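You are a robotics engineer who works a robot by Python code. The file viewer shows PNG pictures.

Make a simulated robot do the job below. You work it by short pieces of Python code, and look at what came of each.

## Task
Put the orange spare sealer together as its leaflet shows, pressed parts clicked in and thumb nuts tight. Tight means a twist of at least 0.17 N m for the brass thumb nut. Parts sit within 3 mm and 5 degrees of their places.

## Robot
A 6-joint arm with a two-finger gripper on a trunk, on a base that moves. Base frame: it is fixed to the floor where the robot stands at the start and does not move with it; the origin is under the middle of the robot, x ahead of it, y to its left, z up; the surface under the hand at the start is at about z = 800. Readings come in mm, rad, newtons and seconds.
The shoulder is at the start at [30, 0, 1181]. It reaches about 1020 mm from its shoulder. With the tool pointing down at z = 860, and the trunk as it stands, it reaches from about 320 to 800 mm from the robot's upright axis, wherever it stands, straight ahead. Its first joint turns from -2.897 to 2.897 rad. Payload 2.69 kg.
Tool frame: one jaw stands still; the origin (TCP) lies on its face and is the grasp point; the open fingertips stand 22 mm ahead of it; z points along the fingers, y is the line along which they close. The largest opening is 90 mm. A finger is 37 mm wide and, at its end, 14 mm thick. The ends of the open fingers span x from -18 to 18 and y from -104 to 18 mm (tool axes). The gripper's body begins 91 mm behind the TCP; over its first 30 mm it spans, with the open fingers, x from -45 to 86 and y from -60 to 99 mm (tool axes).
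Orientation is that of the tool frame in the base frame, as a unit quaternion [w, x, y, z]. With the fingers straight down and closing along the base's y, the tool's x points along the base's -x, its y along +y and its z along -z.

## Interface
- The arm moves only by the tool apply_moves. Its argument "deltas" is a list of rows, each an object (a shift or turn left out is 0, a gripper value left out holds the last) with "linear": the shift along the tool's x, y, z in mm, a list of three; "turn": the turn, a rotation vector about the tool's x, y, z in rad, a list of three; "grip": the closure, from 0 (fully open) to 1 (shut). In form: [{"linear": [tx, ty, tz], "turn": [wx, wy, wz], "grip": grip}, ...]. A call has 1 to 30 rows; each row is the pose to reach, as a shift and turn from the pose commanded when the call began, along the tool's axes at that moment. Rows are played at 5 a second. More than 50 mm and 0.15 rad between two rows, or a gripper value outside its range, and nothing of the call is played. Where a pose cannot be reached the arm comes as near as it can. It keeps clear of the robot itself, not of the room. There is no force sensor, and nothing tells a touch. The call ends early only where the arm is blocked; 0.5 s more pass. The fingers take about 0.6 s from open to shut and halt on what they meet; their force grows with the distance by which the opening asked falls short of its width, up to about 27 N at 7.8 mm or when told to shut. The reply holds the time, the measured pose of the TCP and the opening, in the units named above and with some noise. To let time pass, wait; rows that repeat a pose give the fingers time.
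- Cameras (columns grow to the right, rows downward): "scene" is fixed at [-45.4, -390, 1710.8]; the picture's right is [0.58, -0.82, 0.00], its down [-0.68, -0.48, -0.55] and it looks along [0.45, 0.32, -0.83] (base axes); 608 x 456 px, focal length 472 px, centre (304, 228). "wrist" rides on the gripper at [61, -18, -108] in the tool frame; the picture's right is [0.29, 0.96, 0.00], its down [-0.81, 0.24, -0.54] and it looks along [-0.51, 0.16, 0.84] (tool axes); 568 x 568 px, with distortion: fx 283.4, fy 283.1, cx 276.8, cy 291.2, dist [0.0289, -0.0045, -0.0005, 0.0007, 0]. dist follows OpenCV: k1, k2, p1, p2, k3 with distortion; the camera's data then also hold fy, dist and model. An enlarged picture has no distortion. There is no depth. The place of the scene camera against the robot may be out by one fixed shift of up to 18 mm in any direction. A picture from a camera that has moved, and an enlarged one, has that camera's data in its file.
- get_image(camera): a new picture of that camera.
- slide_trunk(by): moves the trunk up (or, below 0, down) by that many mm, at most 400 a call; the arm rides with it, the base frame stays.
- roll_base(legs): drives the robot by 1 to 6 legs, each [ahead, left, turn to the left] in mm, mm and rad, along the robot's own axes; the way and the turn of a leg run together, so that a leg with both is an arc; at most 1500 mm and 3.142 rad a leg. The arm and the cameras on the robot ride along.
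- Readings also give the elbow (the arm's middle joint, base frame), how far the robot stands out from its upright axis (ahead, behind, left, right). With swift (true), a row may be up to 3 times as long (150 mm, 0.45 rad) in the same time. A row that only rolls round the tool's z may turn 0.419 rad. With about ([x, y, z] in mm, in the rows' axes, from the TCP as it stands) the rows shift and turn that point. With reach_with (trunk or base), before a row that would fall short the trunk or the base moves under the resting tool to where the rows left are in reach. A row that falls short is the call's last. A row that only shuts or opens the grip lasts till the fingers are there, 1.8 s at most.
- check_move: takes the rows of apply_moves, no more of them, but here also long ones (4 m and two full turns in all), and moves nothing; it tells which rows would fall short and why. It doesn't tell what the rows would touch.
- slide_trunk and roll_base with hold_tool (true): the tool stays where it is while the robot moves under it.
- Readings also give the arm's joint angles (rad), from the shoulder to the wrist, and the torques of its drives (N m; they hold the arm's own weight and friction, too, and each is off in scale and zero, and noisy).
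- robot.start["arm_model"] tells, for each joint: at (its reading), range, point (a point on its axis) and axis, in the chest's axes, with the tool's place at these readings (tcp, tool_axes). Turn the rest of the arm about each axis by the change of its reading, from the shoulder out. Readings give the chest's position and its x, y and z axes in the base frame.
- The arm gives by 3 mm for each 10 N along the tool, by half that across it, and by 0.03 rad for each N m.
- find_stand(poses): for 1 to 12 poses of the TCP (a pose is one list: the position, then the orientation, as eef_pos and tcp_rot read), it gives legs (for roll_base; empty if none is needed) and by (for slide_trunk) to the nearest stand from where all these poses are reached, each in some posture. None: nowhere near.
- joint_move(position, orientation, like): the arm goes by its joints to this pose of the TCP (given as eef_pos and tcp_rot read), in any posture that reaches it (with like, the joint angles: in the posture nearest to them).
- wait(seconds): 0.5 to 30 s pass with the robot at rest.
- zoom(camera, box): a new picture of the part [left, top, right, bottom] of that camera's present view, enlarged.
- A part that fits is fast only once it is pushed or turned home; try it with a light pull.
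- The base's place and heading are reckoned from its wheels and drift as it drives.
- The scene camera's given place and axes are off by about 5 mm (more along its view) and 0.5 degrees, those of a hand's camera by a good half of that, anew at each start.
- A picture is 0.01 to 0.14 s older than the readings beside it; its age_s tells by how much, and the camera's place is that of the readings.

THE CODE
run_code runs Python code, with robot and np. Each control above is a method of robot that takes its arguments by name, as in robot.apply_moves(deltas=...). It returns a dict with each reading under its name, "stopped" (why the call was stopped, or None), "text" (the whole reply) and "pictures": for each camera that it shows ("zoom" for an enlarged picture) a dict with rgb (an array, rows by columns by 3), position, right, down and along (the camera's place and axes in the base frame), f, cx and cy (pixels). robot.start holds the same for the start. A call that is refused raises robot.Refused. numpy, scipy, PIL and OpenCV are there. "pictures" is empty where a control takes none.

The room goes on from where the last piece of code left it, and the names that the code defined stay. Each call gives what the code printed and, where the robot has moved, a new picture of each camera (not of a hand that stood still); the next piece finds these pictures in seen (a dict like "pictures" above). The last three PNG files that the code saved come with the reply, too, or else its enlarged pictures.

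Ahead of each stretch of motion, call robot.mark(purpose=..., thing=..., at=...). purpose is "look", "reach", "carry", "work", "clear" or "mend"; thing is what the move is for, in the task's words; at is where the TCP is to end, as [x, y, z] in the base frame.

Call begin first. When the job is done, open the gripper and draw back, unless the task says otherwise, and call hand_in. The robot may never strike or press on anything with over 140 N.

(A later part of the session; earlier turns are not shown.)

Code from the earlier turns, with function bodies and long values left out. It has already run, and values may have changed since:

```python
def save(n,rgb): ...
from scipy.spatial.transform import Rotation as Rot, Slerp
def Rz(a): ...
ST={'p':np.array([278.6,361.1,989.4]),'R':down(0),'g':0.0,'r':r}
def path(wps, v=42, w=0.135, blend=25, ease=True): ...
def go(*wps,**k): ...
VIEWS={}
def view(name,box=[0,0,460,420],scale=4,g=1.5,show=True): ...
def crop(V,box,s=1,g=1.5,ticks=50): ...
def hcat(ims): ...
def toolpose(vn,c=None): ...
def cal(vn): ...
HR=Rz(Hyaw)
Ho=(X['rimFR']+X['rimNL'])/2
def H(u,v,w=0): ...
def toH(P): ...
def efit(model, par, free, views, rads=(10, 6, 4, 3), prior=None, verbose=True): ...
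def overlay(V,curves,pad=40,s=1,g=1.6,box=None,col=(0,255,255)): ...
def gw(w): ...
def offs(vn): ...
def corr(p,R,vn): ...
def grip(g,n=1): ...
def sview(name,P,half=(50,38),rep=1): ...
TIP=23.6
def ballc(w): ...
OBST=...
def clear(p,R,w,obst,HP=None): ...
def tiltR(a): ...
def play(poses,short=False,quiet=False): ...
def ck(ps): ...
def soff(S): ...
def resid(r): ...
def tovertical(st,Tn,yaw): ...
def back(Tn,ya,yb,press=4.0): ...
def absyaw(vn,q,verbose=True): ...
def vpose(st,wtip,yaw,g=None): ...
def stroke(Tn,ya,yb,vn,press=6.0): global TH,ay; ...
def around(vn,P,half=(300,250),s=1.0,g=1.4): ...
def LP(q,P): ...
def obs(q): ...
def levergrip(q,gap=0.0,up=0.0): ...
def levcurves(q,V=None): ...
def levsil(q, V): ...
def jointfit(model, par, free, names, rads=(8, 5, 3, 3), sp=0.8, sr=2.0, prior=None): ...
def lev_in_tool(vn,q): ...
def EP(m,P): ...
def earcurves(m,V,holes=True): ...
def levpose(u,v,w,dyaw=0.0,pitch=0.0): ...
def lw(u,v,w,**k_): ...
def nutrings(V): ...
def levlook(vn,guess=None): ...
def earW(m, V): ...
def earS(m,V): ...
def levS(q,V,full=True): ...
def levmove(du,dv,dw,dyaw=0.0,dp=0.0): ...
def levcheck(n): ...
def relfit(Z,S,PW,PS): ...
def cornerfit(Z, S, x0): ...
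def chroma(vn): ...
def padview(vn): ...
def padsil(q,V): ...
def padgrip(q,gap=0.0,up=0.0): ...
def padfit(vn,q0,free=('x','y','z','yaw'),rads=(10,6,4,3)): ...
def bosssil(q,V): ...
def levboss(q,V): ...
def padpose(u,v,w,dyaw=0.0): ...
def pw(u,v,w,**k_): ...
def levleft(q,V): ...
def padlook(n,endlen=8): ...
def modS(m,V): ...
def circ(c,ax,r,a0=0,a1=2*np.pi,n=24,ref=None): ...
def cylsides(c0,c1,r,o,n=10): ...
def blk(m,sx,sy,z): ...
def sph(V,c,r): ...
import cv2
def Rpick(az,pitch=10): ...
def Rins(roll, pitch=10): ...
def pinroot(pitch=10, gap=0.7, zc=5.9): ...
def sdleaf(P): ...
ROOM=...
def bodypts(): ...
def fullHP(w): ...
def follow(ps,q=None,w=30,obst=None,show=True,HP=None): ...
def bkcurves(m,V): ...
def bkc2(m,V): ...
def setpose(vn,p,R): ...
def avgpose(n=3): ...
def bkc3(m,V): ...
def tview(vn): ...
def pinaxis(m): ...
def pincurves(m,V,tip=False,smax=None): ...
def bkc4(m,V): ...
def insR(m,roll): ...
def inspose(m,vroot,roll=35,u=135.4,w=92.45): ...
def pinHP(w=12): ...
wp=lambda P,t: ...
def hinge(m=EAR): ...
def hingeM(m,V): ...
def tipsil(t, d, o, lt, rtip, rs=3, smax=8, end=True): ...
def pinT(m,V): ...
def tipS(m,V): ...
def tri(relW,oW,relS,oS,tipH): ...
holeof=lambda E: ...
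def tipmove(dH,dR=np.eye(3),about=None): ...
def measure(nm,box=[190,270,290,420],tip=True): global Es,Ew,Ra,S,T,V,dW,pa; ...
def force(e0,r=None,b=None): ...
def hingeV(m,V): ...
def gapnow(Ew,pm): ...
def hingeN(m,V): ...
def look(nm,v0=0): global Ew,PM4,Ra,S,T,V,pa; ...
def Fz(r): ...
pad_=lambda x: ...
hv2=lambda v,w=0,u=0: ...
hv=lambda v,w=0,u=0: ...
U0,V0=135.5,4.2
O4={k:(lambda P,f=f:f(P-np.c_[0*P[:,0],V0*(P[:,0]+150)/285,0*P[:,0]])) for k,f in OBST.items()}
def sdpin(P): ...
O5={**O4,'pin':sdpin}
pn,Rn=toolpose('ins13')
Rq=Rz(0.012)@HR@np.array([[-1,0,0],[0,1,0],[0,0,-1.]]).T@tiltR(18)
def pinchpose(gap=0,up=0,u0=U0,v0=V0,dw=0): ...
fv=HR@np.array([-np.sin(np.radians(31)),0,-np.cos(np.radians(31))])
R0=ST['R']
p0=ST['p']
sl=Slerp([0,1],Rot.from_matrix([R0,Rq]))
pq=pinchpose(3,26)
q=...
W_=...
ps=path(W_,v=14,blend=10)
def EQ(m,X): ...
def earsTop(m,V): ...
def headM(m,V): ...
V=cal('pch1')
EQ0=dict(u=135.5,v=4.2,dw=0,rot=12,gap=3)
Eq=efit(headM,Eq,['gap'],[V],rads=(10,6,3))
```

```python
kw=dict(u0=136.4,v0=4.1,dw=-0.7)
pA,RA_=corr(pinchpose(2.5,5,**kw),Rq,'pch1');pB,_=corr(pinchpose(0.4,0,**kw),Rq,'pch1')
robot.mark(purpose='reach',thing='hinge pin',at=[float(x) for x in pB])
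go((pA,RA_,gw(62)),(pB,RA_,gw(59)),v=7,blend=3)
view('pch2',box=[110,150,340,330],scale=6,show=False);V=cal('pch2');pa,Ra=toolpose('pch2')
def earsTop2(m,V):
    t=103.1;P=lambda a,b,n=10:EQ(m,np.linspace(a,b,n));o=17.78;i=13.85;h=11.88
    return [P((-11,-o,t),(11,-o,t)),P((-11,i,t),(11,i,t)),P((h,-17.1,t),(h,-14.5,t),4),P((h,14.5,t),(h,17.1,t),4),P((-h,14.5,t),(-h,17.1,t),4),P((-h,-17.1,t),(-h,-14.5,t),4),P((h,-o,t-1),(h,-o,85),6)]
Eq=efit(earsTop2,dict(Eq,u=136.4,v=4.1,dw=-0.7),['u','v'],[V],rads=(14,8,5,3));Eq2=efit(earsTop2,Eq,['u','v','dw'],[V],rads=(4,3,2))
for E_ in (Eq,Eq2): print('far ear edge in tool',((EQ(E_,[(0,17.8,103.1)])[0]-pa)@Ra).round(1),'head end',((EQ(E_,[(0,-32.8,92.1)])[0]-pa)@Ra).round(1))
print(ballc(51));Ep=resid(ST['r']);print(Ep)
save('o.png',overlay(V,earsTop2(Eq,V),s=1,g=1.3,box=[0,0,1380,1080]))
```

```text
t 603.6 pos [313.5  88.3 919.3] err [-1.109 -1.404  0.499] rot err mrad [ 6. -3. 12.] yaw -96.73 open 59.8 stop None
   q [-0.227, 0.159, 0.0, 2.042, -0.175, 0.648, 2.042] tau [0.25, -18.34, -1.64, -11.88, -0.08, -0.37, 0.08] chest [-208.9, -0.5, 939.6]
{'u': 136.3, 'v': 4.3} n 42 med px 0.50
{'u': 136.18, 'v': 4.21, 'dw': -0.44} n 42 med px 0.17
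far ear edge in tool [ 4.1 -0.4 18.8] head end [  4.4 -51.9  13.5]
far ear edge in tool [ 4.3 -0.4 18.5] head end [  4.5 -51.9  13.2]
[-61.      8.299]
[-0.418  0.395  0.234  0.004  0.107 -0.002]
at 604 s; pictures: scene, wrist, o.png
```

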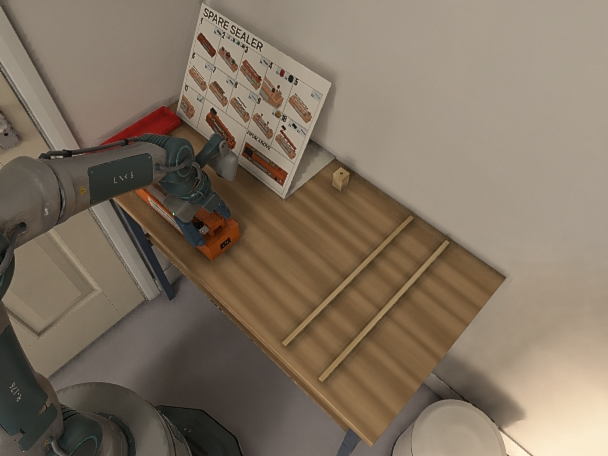

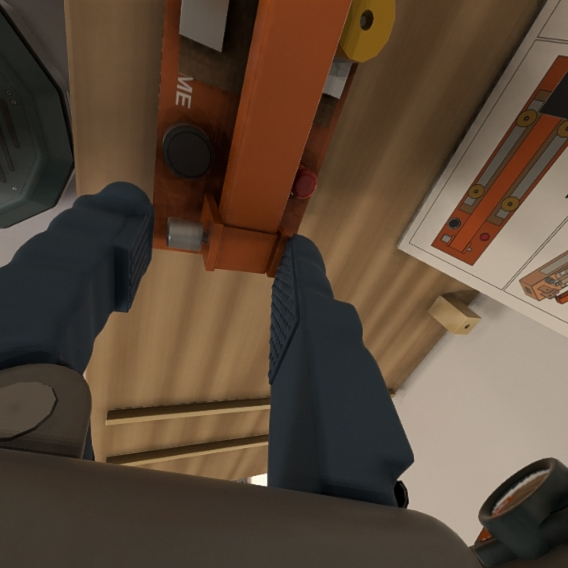

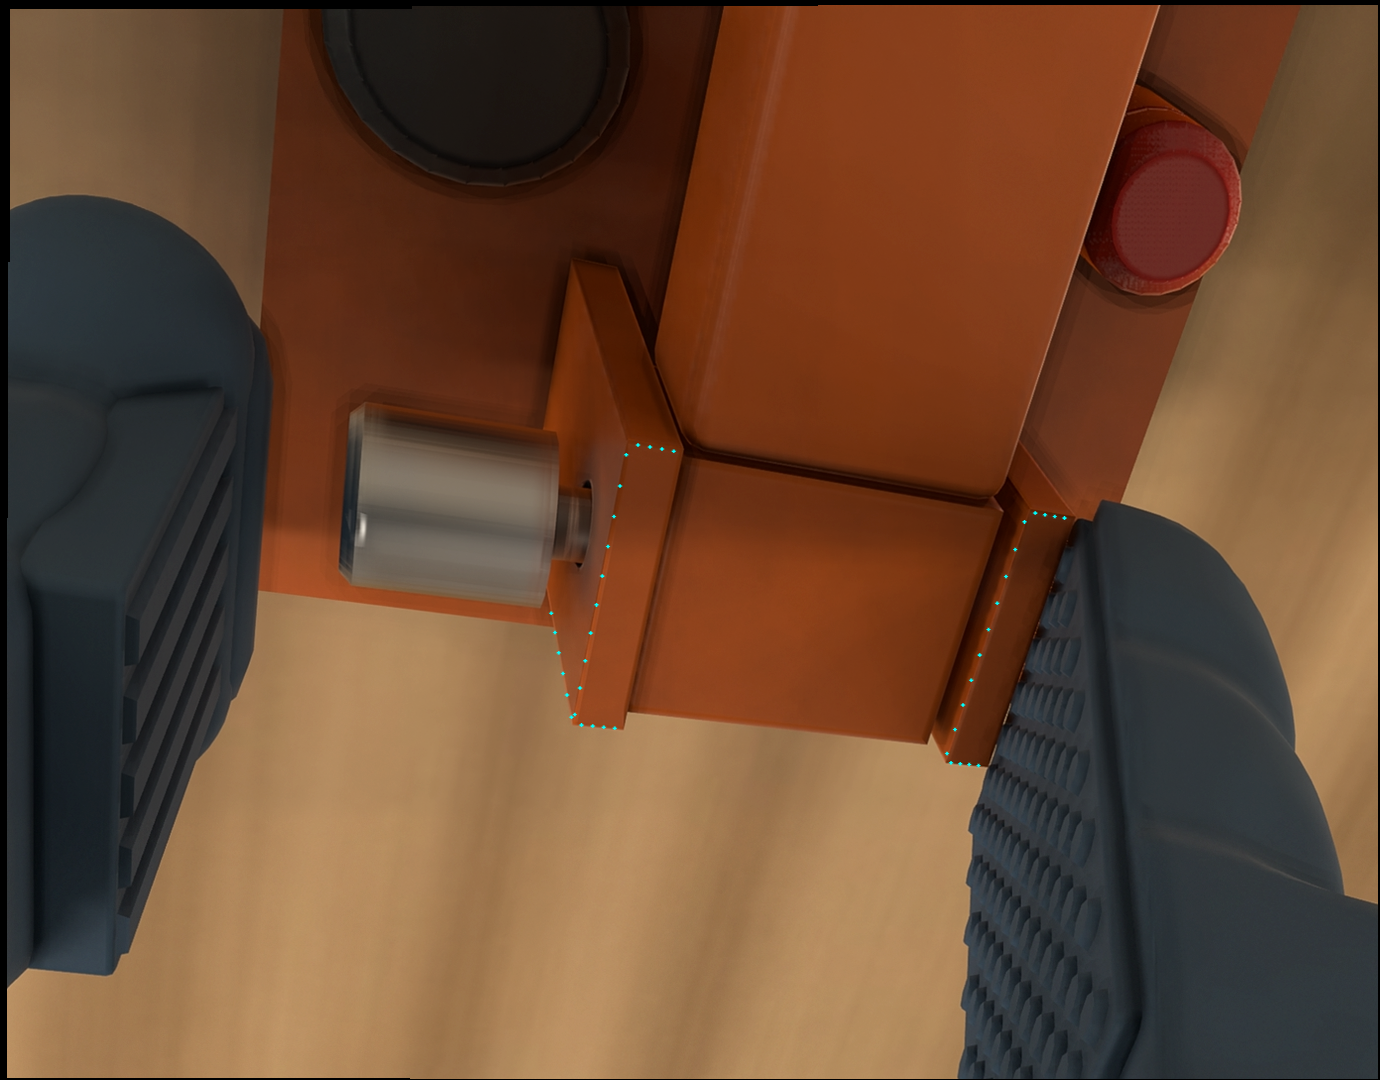

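```python
robot.mark(purpose='work',thing='hinge pin',at=[float(x) for x in ST['p']])
play([(ST['p'],ST['R'],gw(w_)) for w_ in (54,48,41)])
force(Ep,b=np.array([4,-25,15.]))
view('pch3',box=[110,150,340,330],scale=6,show=False);V=cal('pch3');pa,Ra=toolpose('pch3')
Eq=efit(earsTop2,Eq,['u','v'],[V],rads=(14,8,5,3))
print('far ear edge in tool',((EQ(Eq,[(0,17.8,103.1)])[0]-pa)@Ra).round(1))
save('o.png',crop(V,[0,0,1380,1080],1,1.5))
```

```text
t 609.6 pos [313.4  87.8 919.3] err [-1.209 -1.904  0.499] rot err mrad [9. 4. 8.] yaw -96.99 open 50.3 stop None
   q [-0.225, 0.161, 0.0, 2.039, -0.169, 0.656, 2.037] tau [1.3, -18.37, -1.42, -11.63, -0.39, -0.53, 0.08] chest [-209.0, -0.4, 939.6]
force on hand (u,v,w) [-1.7 -1.4  1.2] moment [-0.08 -0.06  0.02] e [ 1.05  0.03  0.24 -0.31 -0.17 -0.  ]
{'u': 136.41, 'v': 4.87} n 42 med px 1.23
far ear edge in tool [ 4.4 -0.6 19.4]
at 612 s; pictures: scene, wrist, o.png
```

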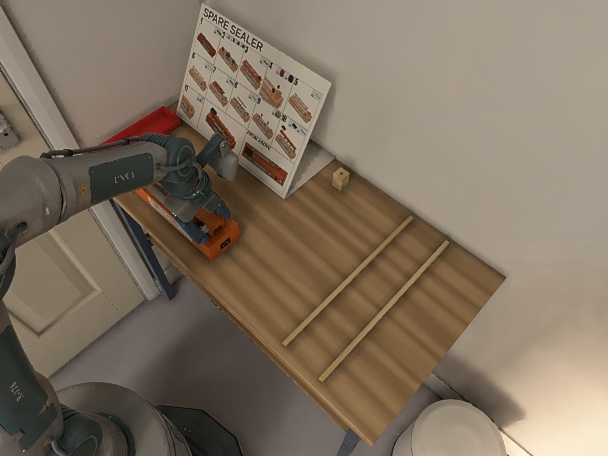

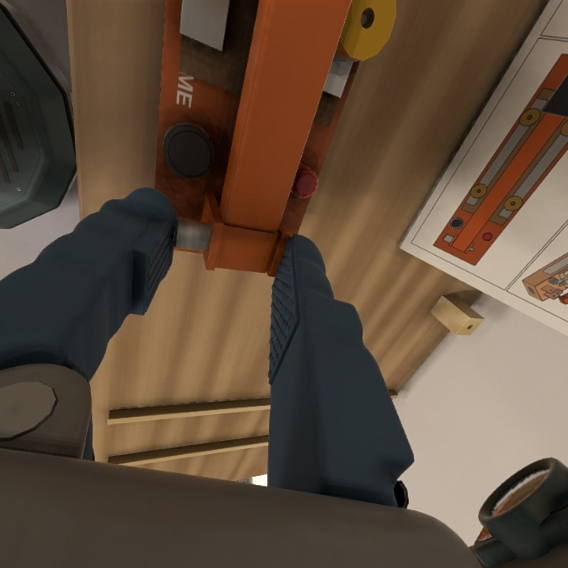

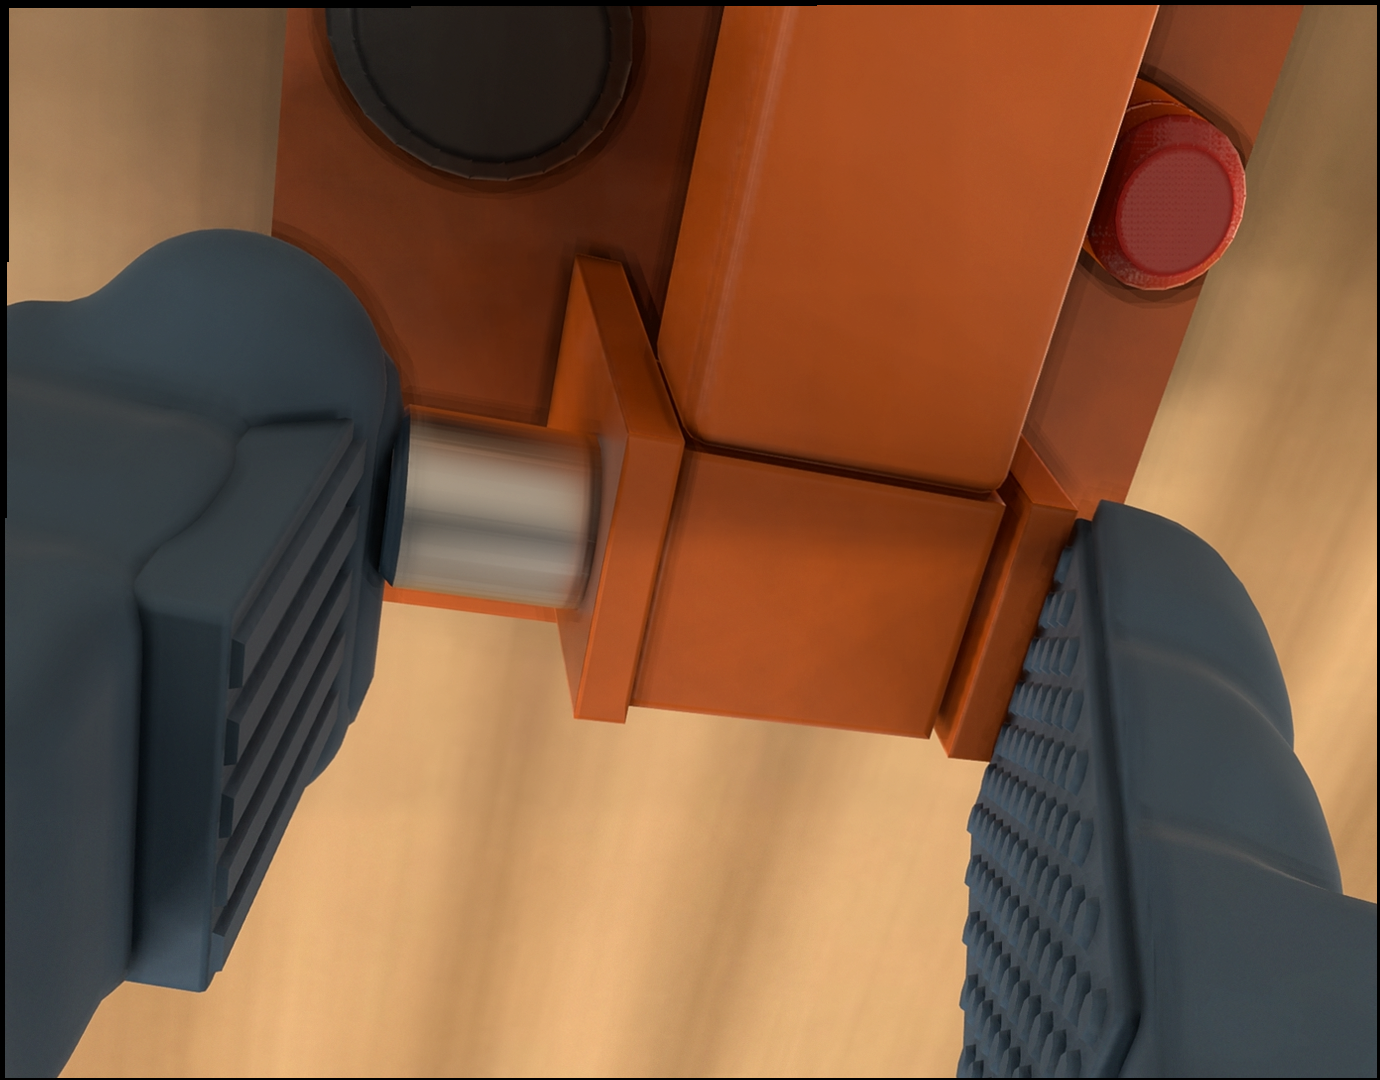

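```python
p0=ST['p'];R0=ST['R'];pe=H(15,0,275)
ps=path([(p0+HR@[0,2.5,5],R0,gw(64)),(p0+HR@[0,3,45],R0,gw(72)),(pe,R0,gw(85))],v=32,blend=12)
robot.mark(purpose='clear',thing='hinge pin',at=[float(x) for x in pe])
grip(gw(62))
if ck(ps): play(ps)
view('fin',box=[60,0,400,400],scale=4,g=1.3)
S=sview('s_fin',H(20,0,70),half=(75,68),rep=2);save('o.png',crop(S,[0,0,900,816],1.7,1.4))
```

```text
t 612.5 pos [313.6  88.  918.6] err [-1.009 -1.704 -0.201] rot err mrad [-3.  2.  9.] yaw -96.72 open 61.7 stop None
9 every row is in reach
t 615.8 pos [ 311.3  213.3 1074.5] err [-2.487 -1.877  0.471] rot err mrad [ 3. -1.  8.] yaw -96.86 open 84.5 stop None
   q [-0.489, 0.14, 0.0, 1.627, -0.201, 1.119, 2.248] tau [0.9, -20.49, -1.42, -12.99, -0.16, -0.5, 0.06] chest [-209.6, -0.6, 942.1]
at 616 s; pictures: scene, wrist, fin.png, o.png
```

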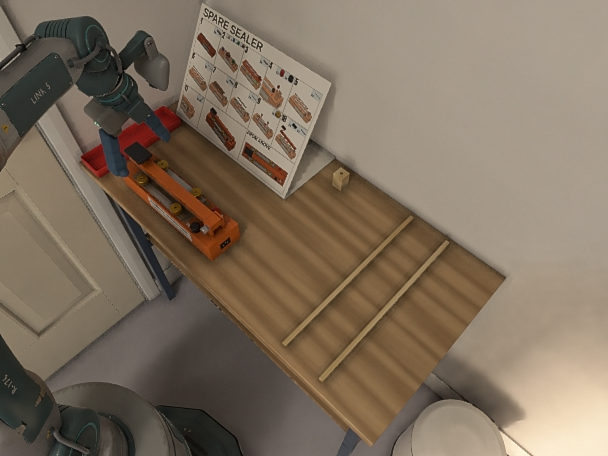

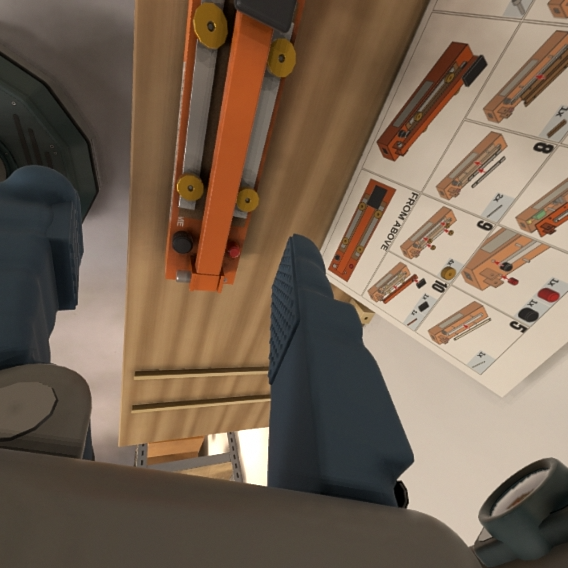

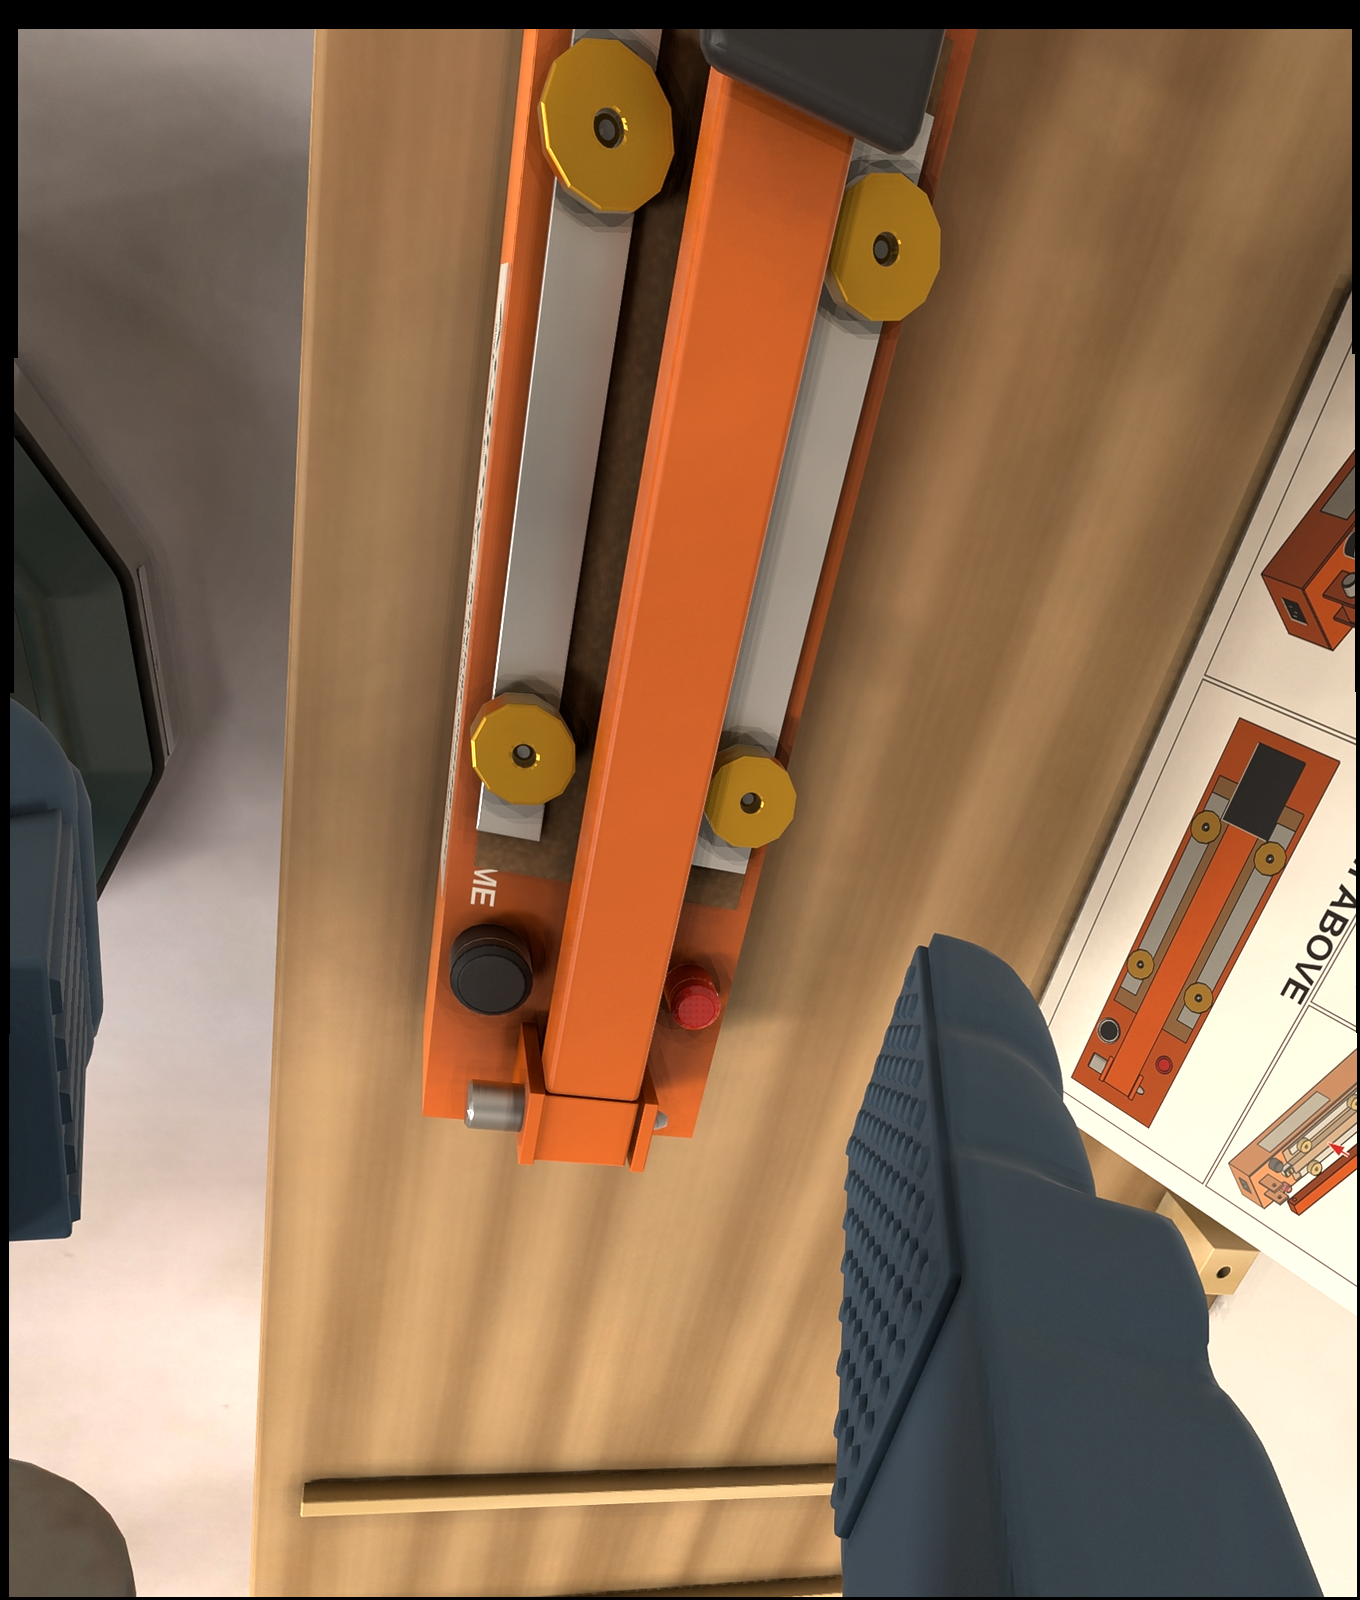

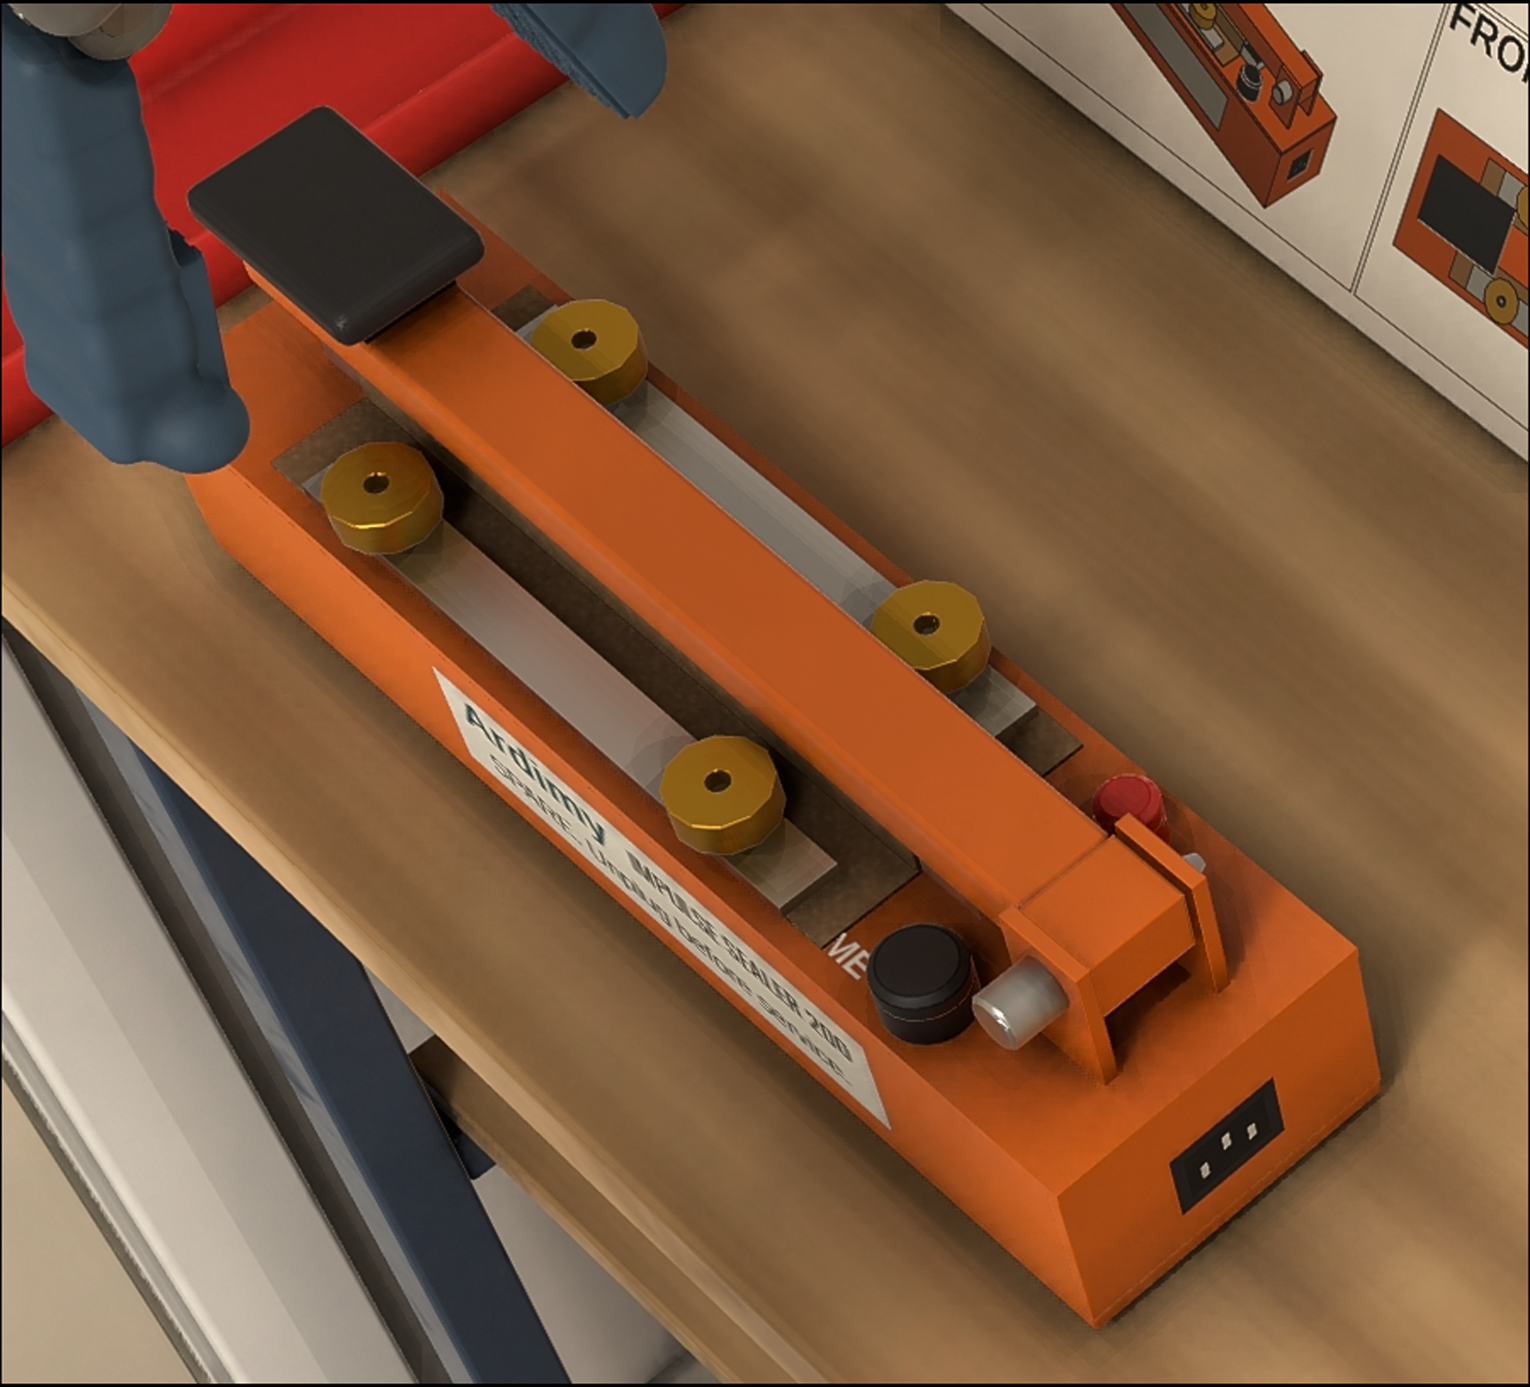

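```python
V=cal('fin')
def bp(V,uv,w):
    d=np.array(V['along'])+np.array(V['right'])*(uv[0]-V['cx'])/V['f']+np.array(V['down'])*(uv[1]-V['cy'])/V['f'];o=np.array(V['position'])
    return toH(o+d*((Ho[2]+w-o[2])/d[2]))
nW=np.array([bp(V,p,83) for p in [(610,127),(886,249),(523,755),(753,803)]]);nS=np.array([bp(S,np.array(p)/1.7,83) for p in [(376,483),(584,339),(717,781),(927,624)]])
print(nW.round(1),nS.round(1))
def levE(m,V):
    P=lambda a,b,n=20:np.array([H(*x) for x in np.linspace(a,b,n)]);f=lambda u:m['v0']+(m['v1']-m['v0'])*(u+85)/205
    if V.get('cam')=='wrist': return [P((-70,f(-70)+m['hw'],101.6),(115,f(115)+m['hw'],101.6)),P((-70,f(-70)-m['hw'],101.6),(115,f(115)-m['hw'],101.6))]
    return [P((-70,f(-70)+m['hw'],101.6),(115,f(115)+m['hw'],101.6))]
Lw=efit(levE,dict(v0=1,v1=3.5,hw=12.3),['v0','v1','hw'],[V],rads=(8,5,3));Ls=efit(levE,Lw,['v0','v1'],[S],rads=(5,3,2))
for nm,n,L in (('wrist',nW,Lw),('scene',nS,Ls)):
    a=(n[0]+n[1])/2;c=(n[2]+n[3])/2;mid=lambda u:a[1]+(c[1]-a[1])*(u-a[0])/(c[0]-a[0]);f=lambda u:L['v0']+(L['v1']-L['v0'])*(u+85)/205
    print(nm,'housing turn deg %.2f'%np.degrees((c[1]-a[1])/(c[0]-a[0])),'lever off the middle at u=-149,0,135:',[round(f(u)-mid(u),1) for u in (-149,0,135)])
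Z=sview('s_fin2',H(135,0,92),half=(22,18),rep=3);view('fin2',box=[165,225,250,305],scale=6,show=False)
save('o.png',np.vstack([cv2.resize(hcat([overlay(V,levE(Lw,V),s=0.7,g=1.2,box=[400,0,1000,1200]),overlay(S,levE(Ls,S),s=1.03,g=1.3,box=[0,0,900,816])]),(1400,840)),cv2.resize(hcat([crop(Z,[0,0,264,216],3,1.5),crop(VIEWS['fin2'],[0,0,510,480],1.35,1.4)]),(1400,620))]))
```

```text
[[-79.2 -27.2  83. ]
 [-80.   30.6  83. ]
 [ 40.6 -25.7  83. ]
 [ 39.7  33.1  83. ]] [[-79.4 -28.1  83. ]
 [-80.1  29.9  83. ]
 [ 40.7 -26.6  83. ]
 [ 40.   31.6  83. ]]
{'v0': 1.32, 'v1': 4.18, 'hw': 12.46} n 40 med px 0.45
{'v0': 1.12, 'v1': 3.27} n 20 med px 0.26
wrist housing turn deg 0.96 lever off the middle at u=-149,0,135: [np.float64(-0.1), np.float64(-0.5), np.float64(-0.9)]
scene housing turn deg 0.79 lever off the middle at u=-149,0,135: [np.float64(0.5), np.float64(0.0), np.float64(-0.4)]
at 616 s; pictures: o.png
```

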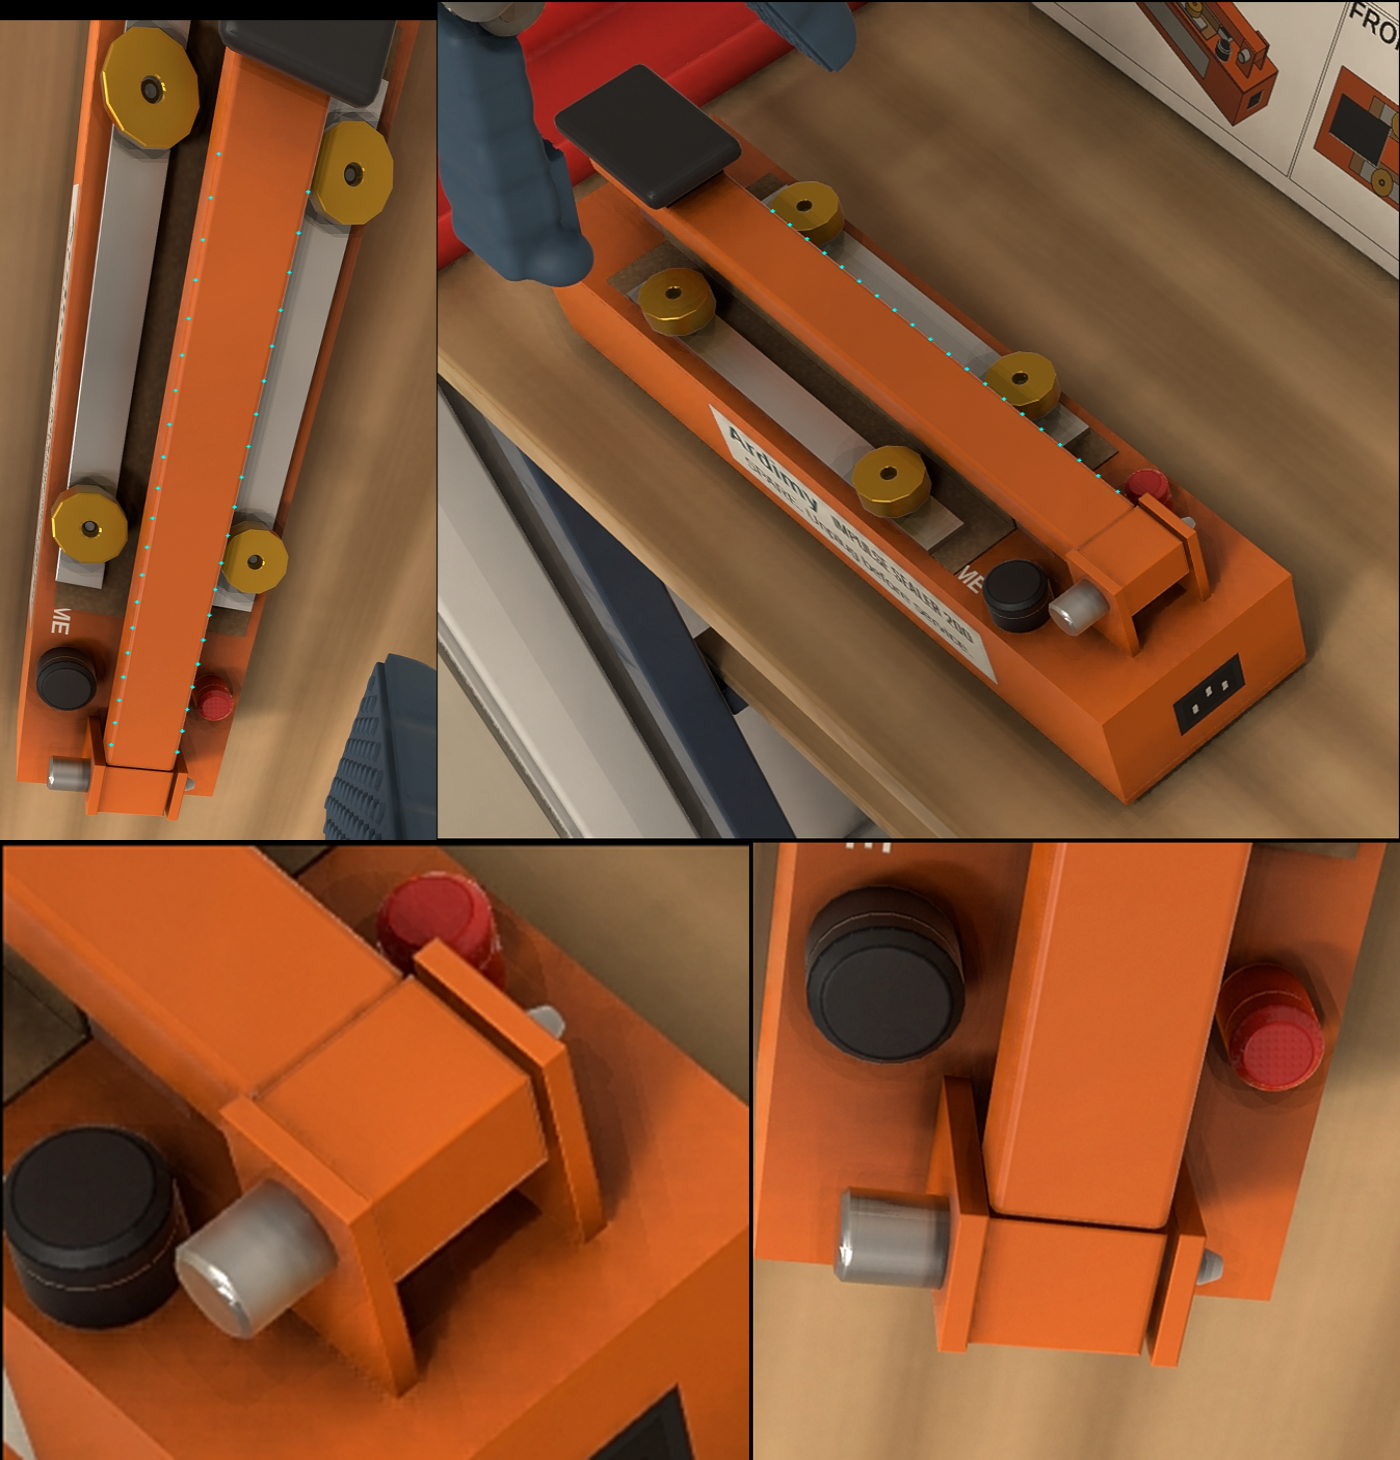

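Request:
hand_in()

```text
Handed in.
```

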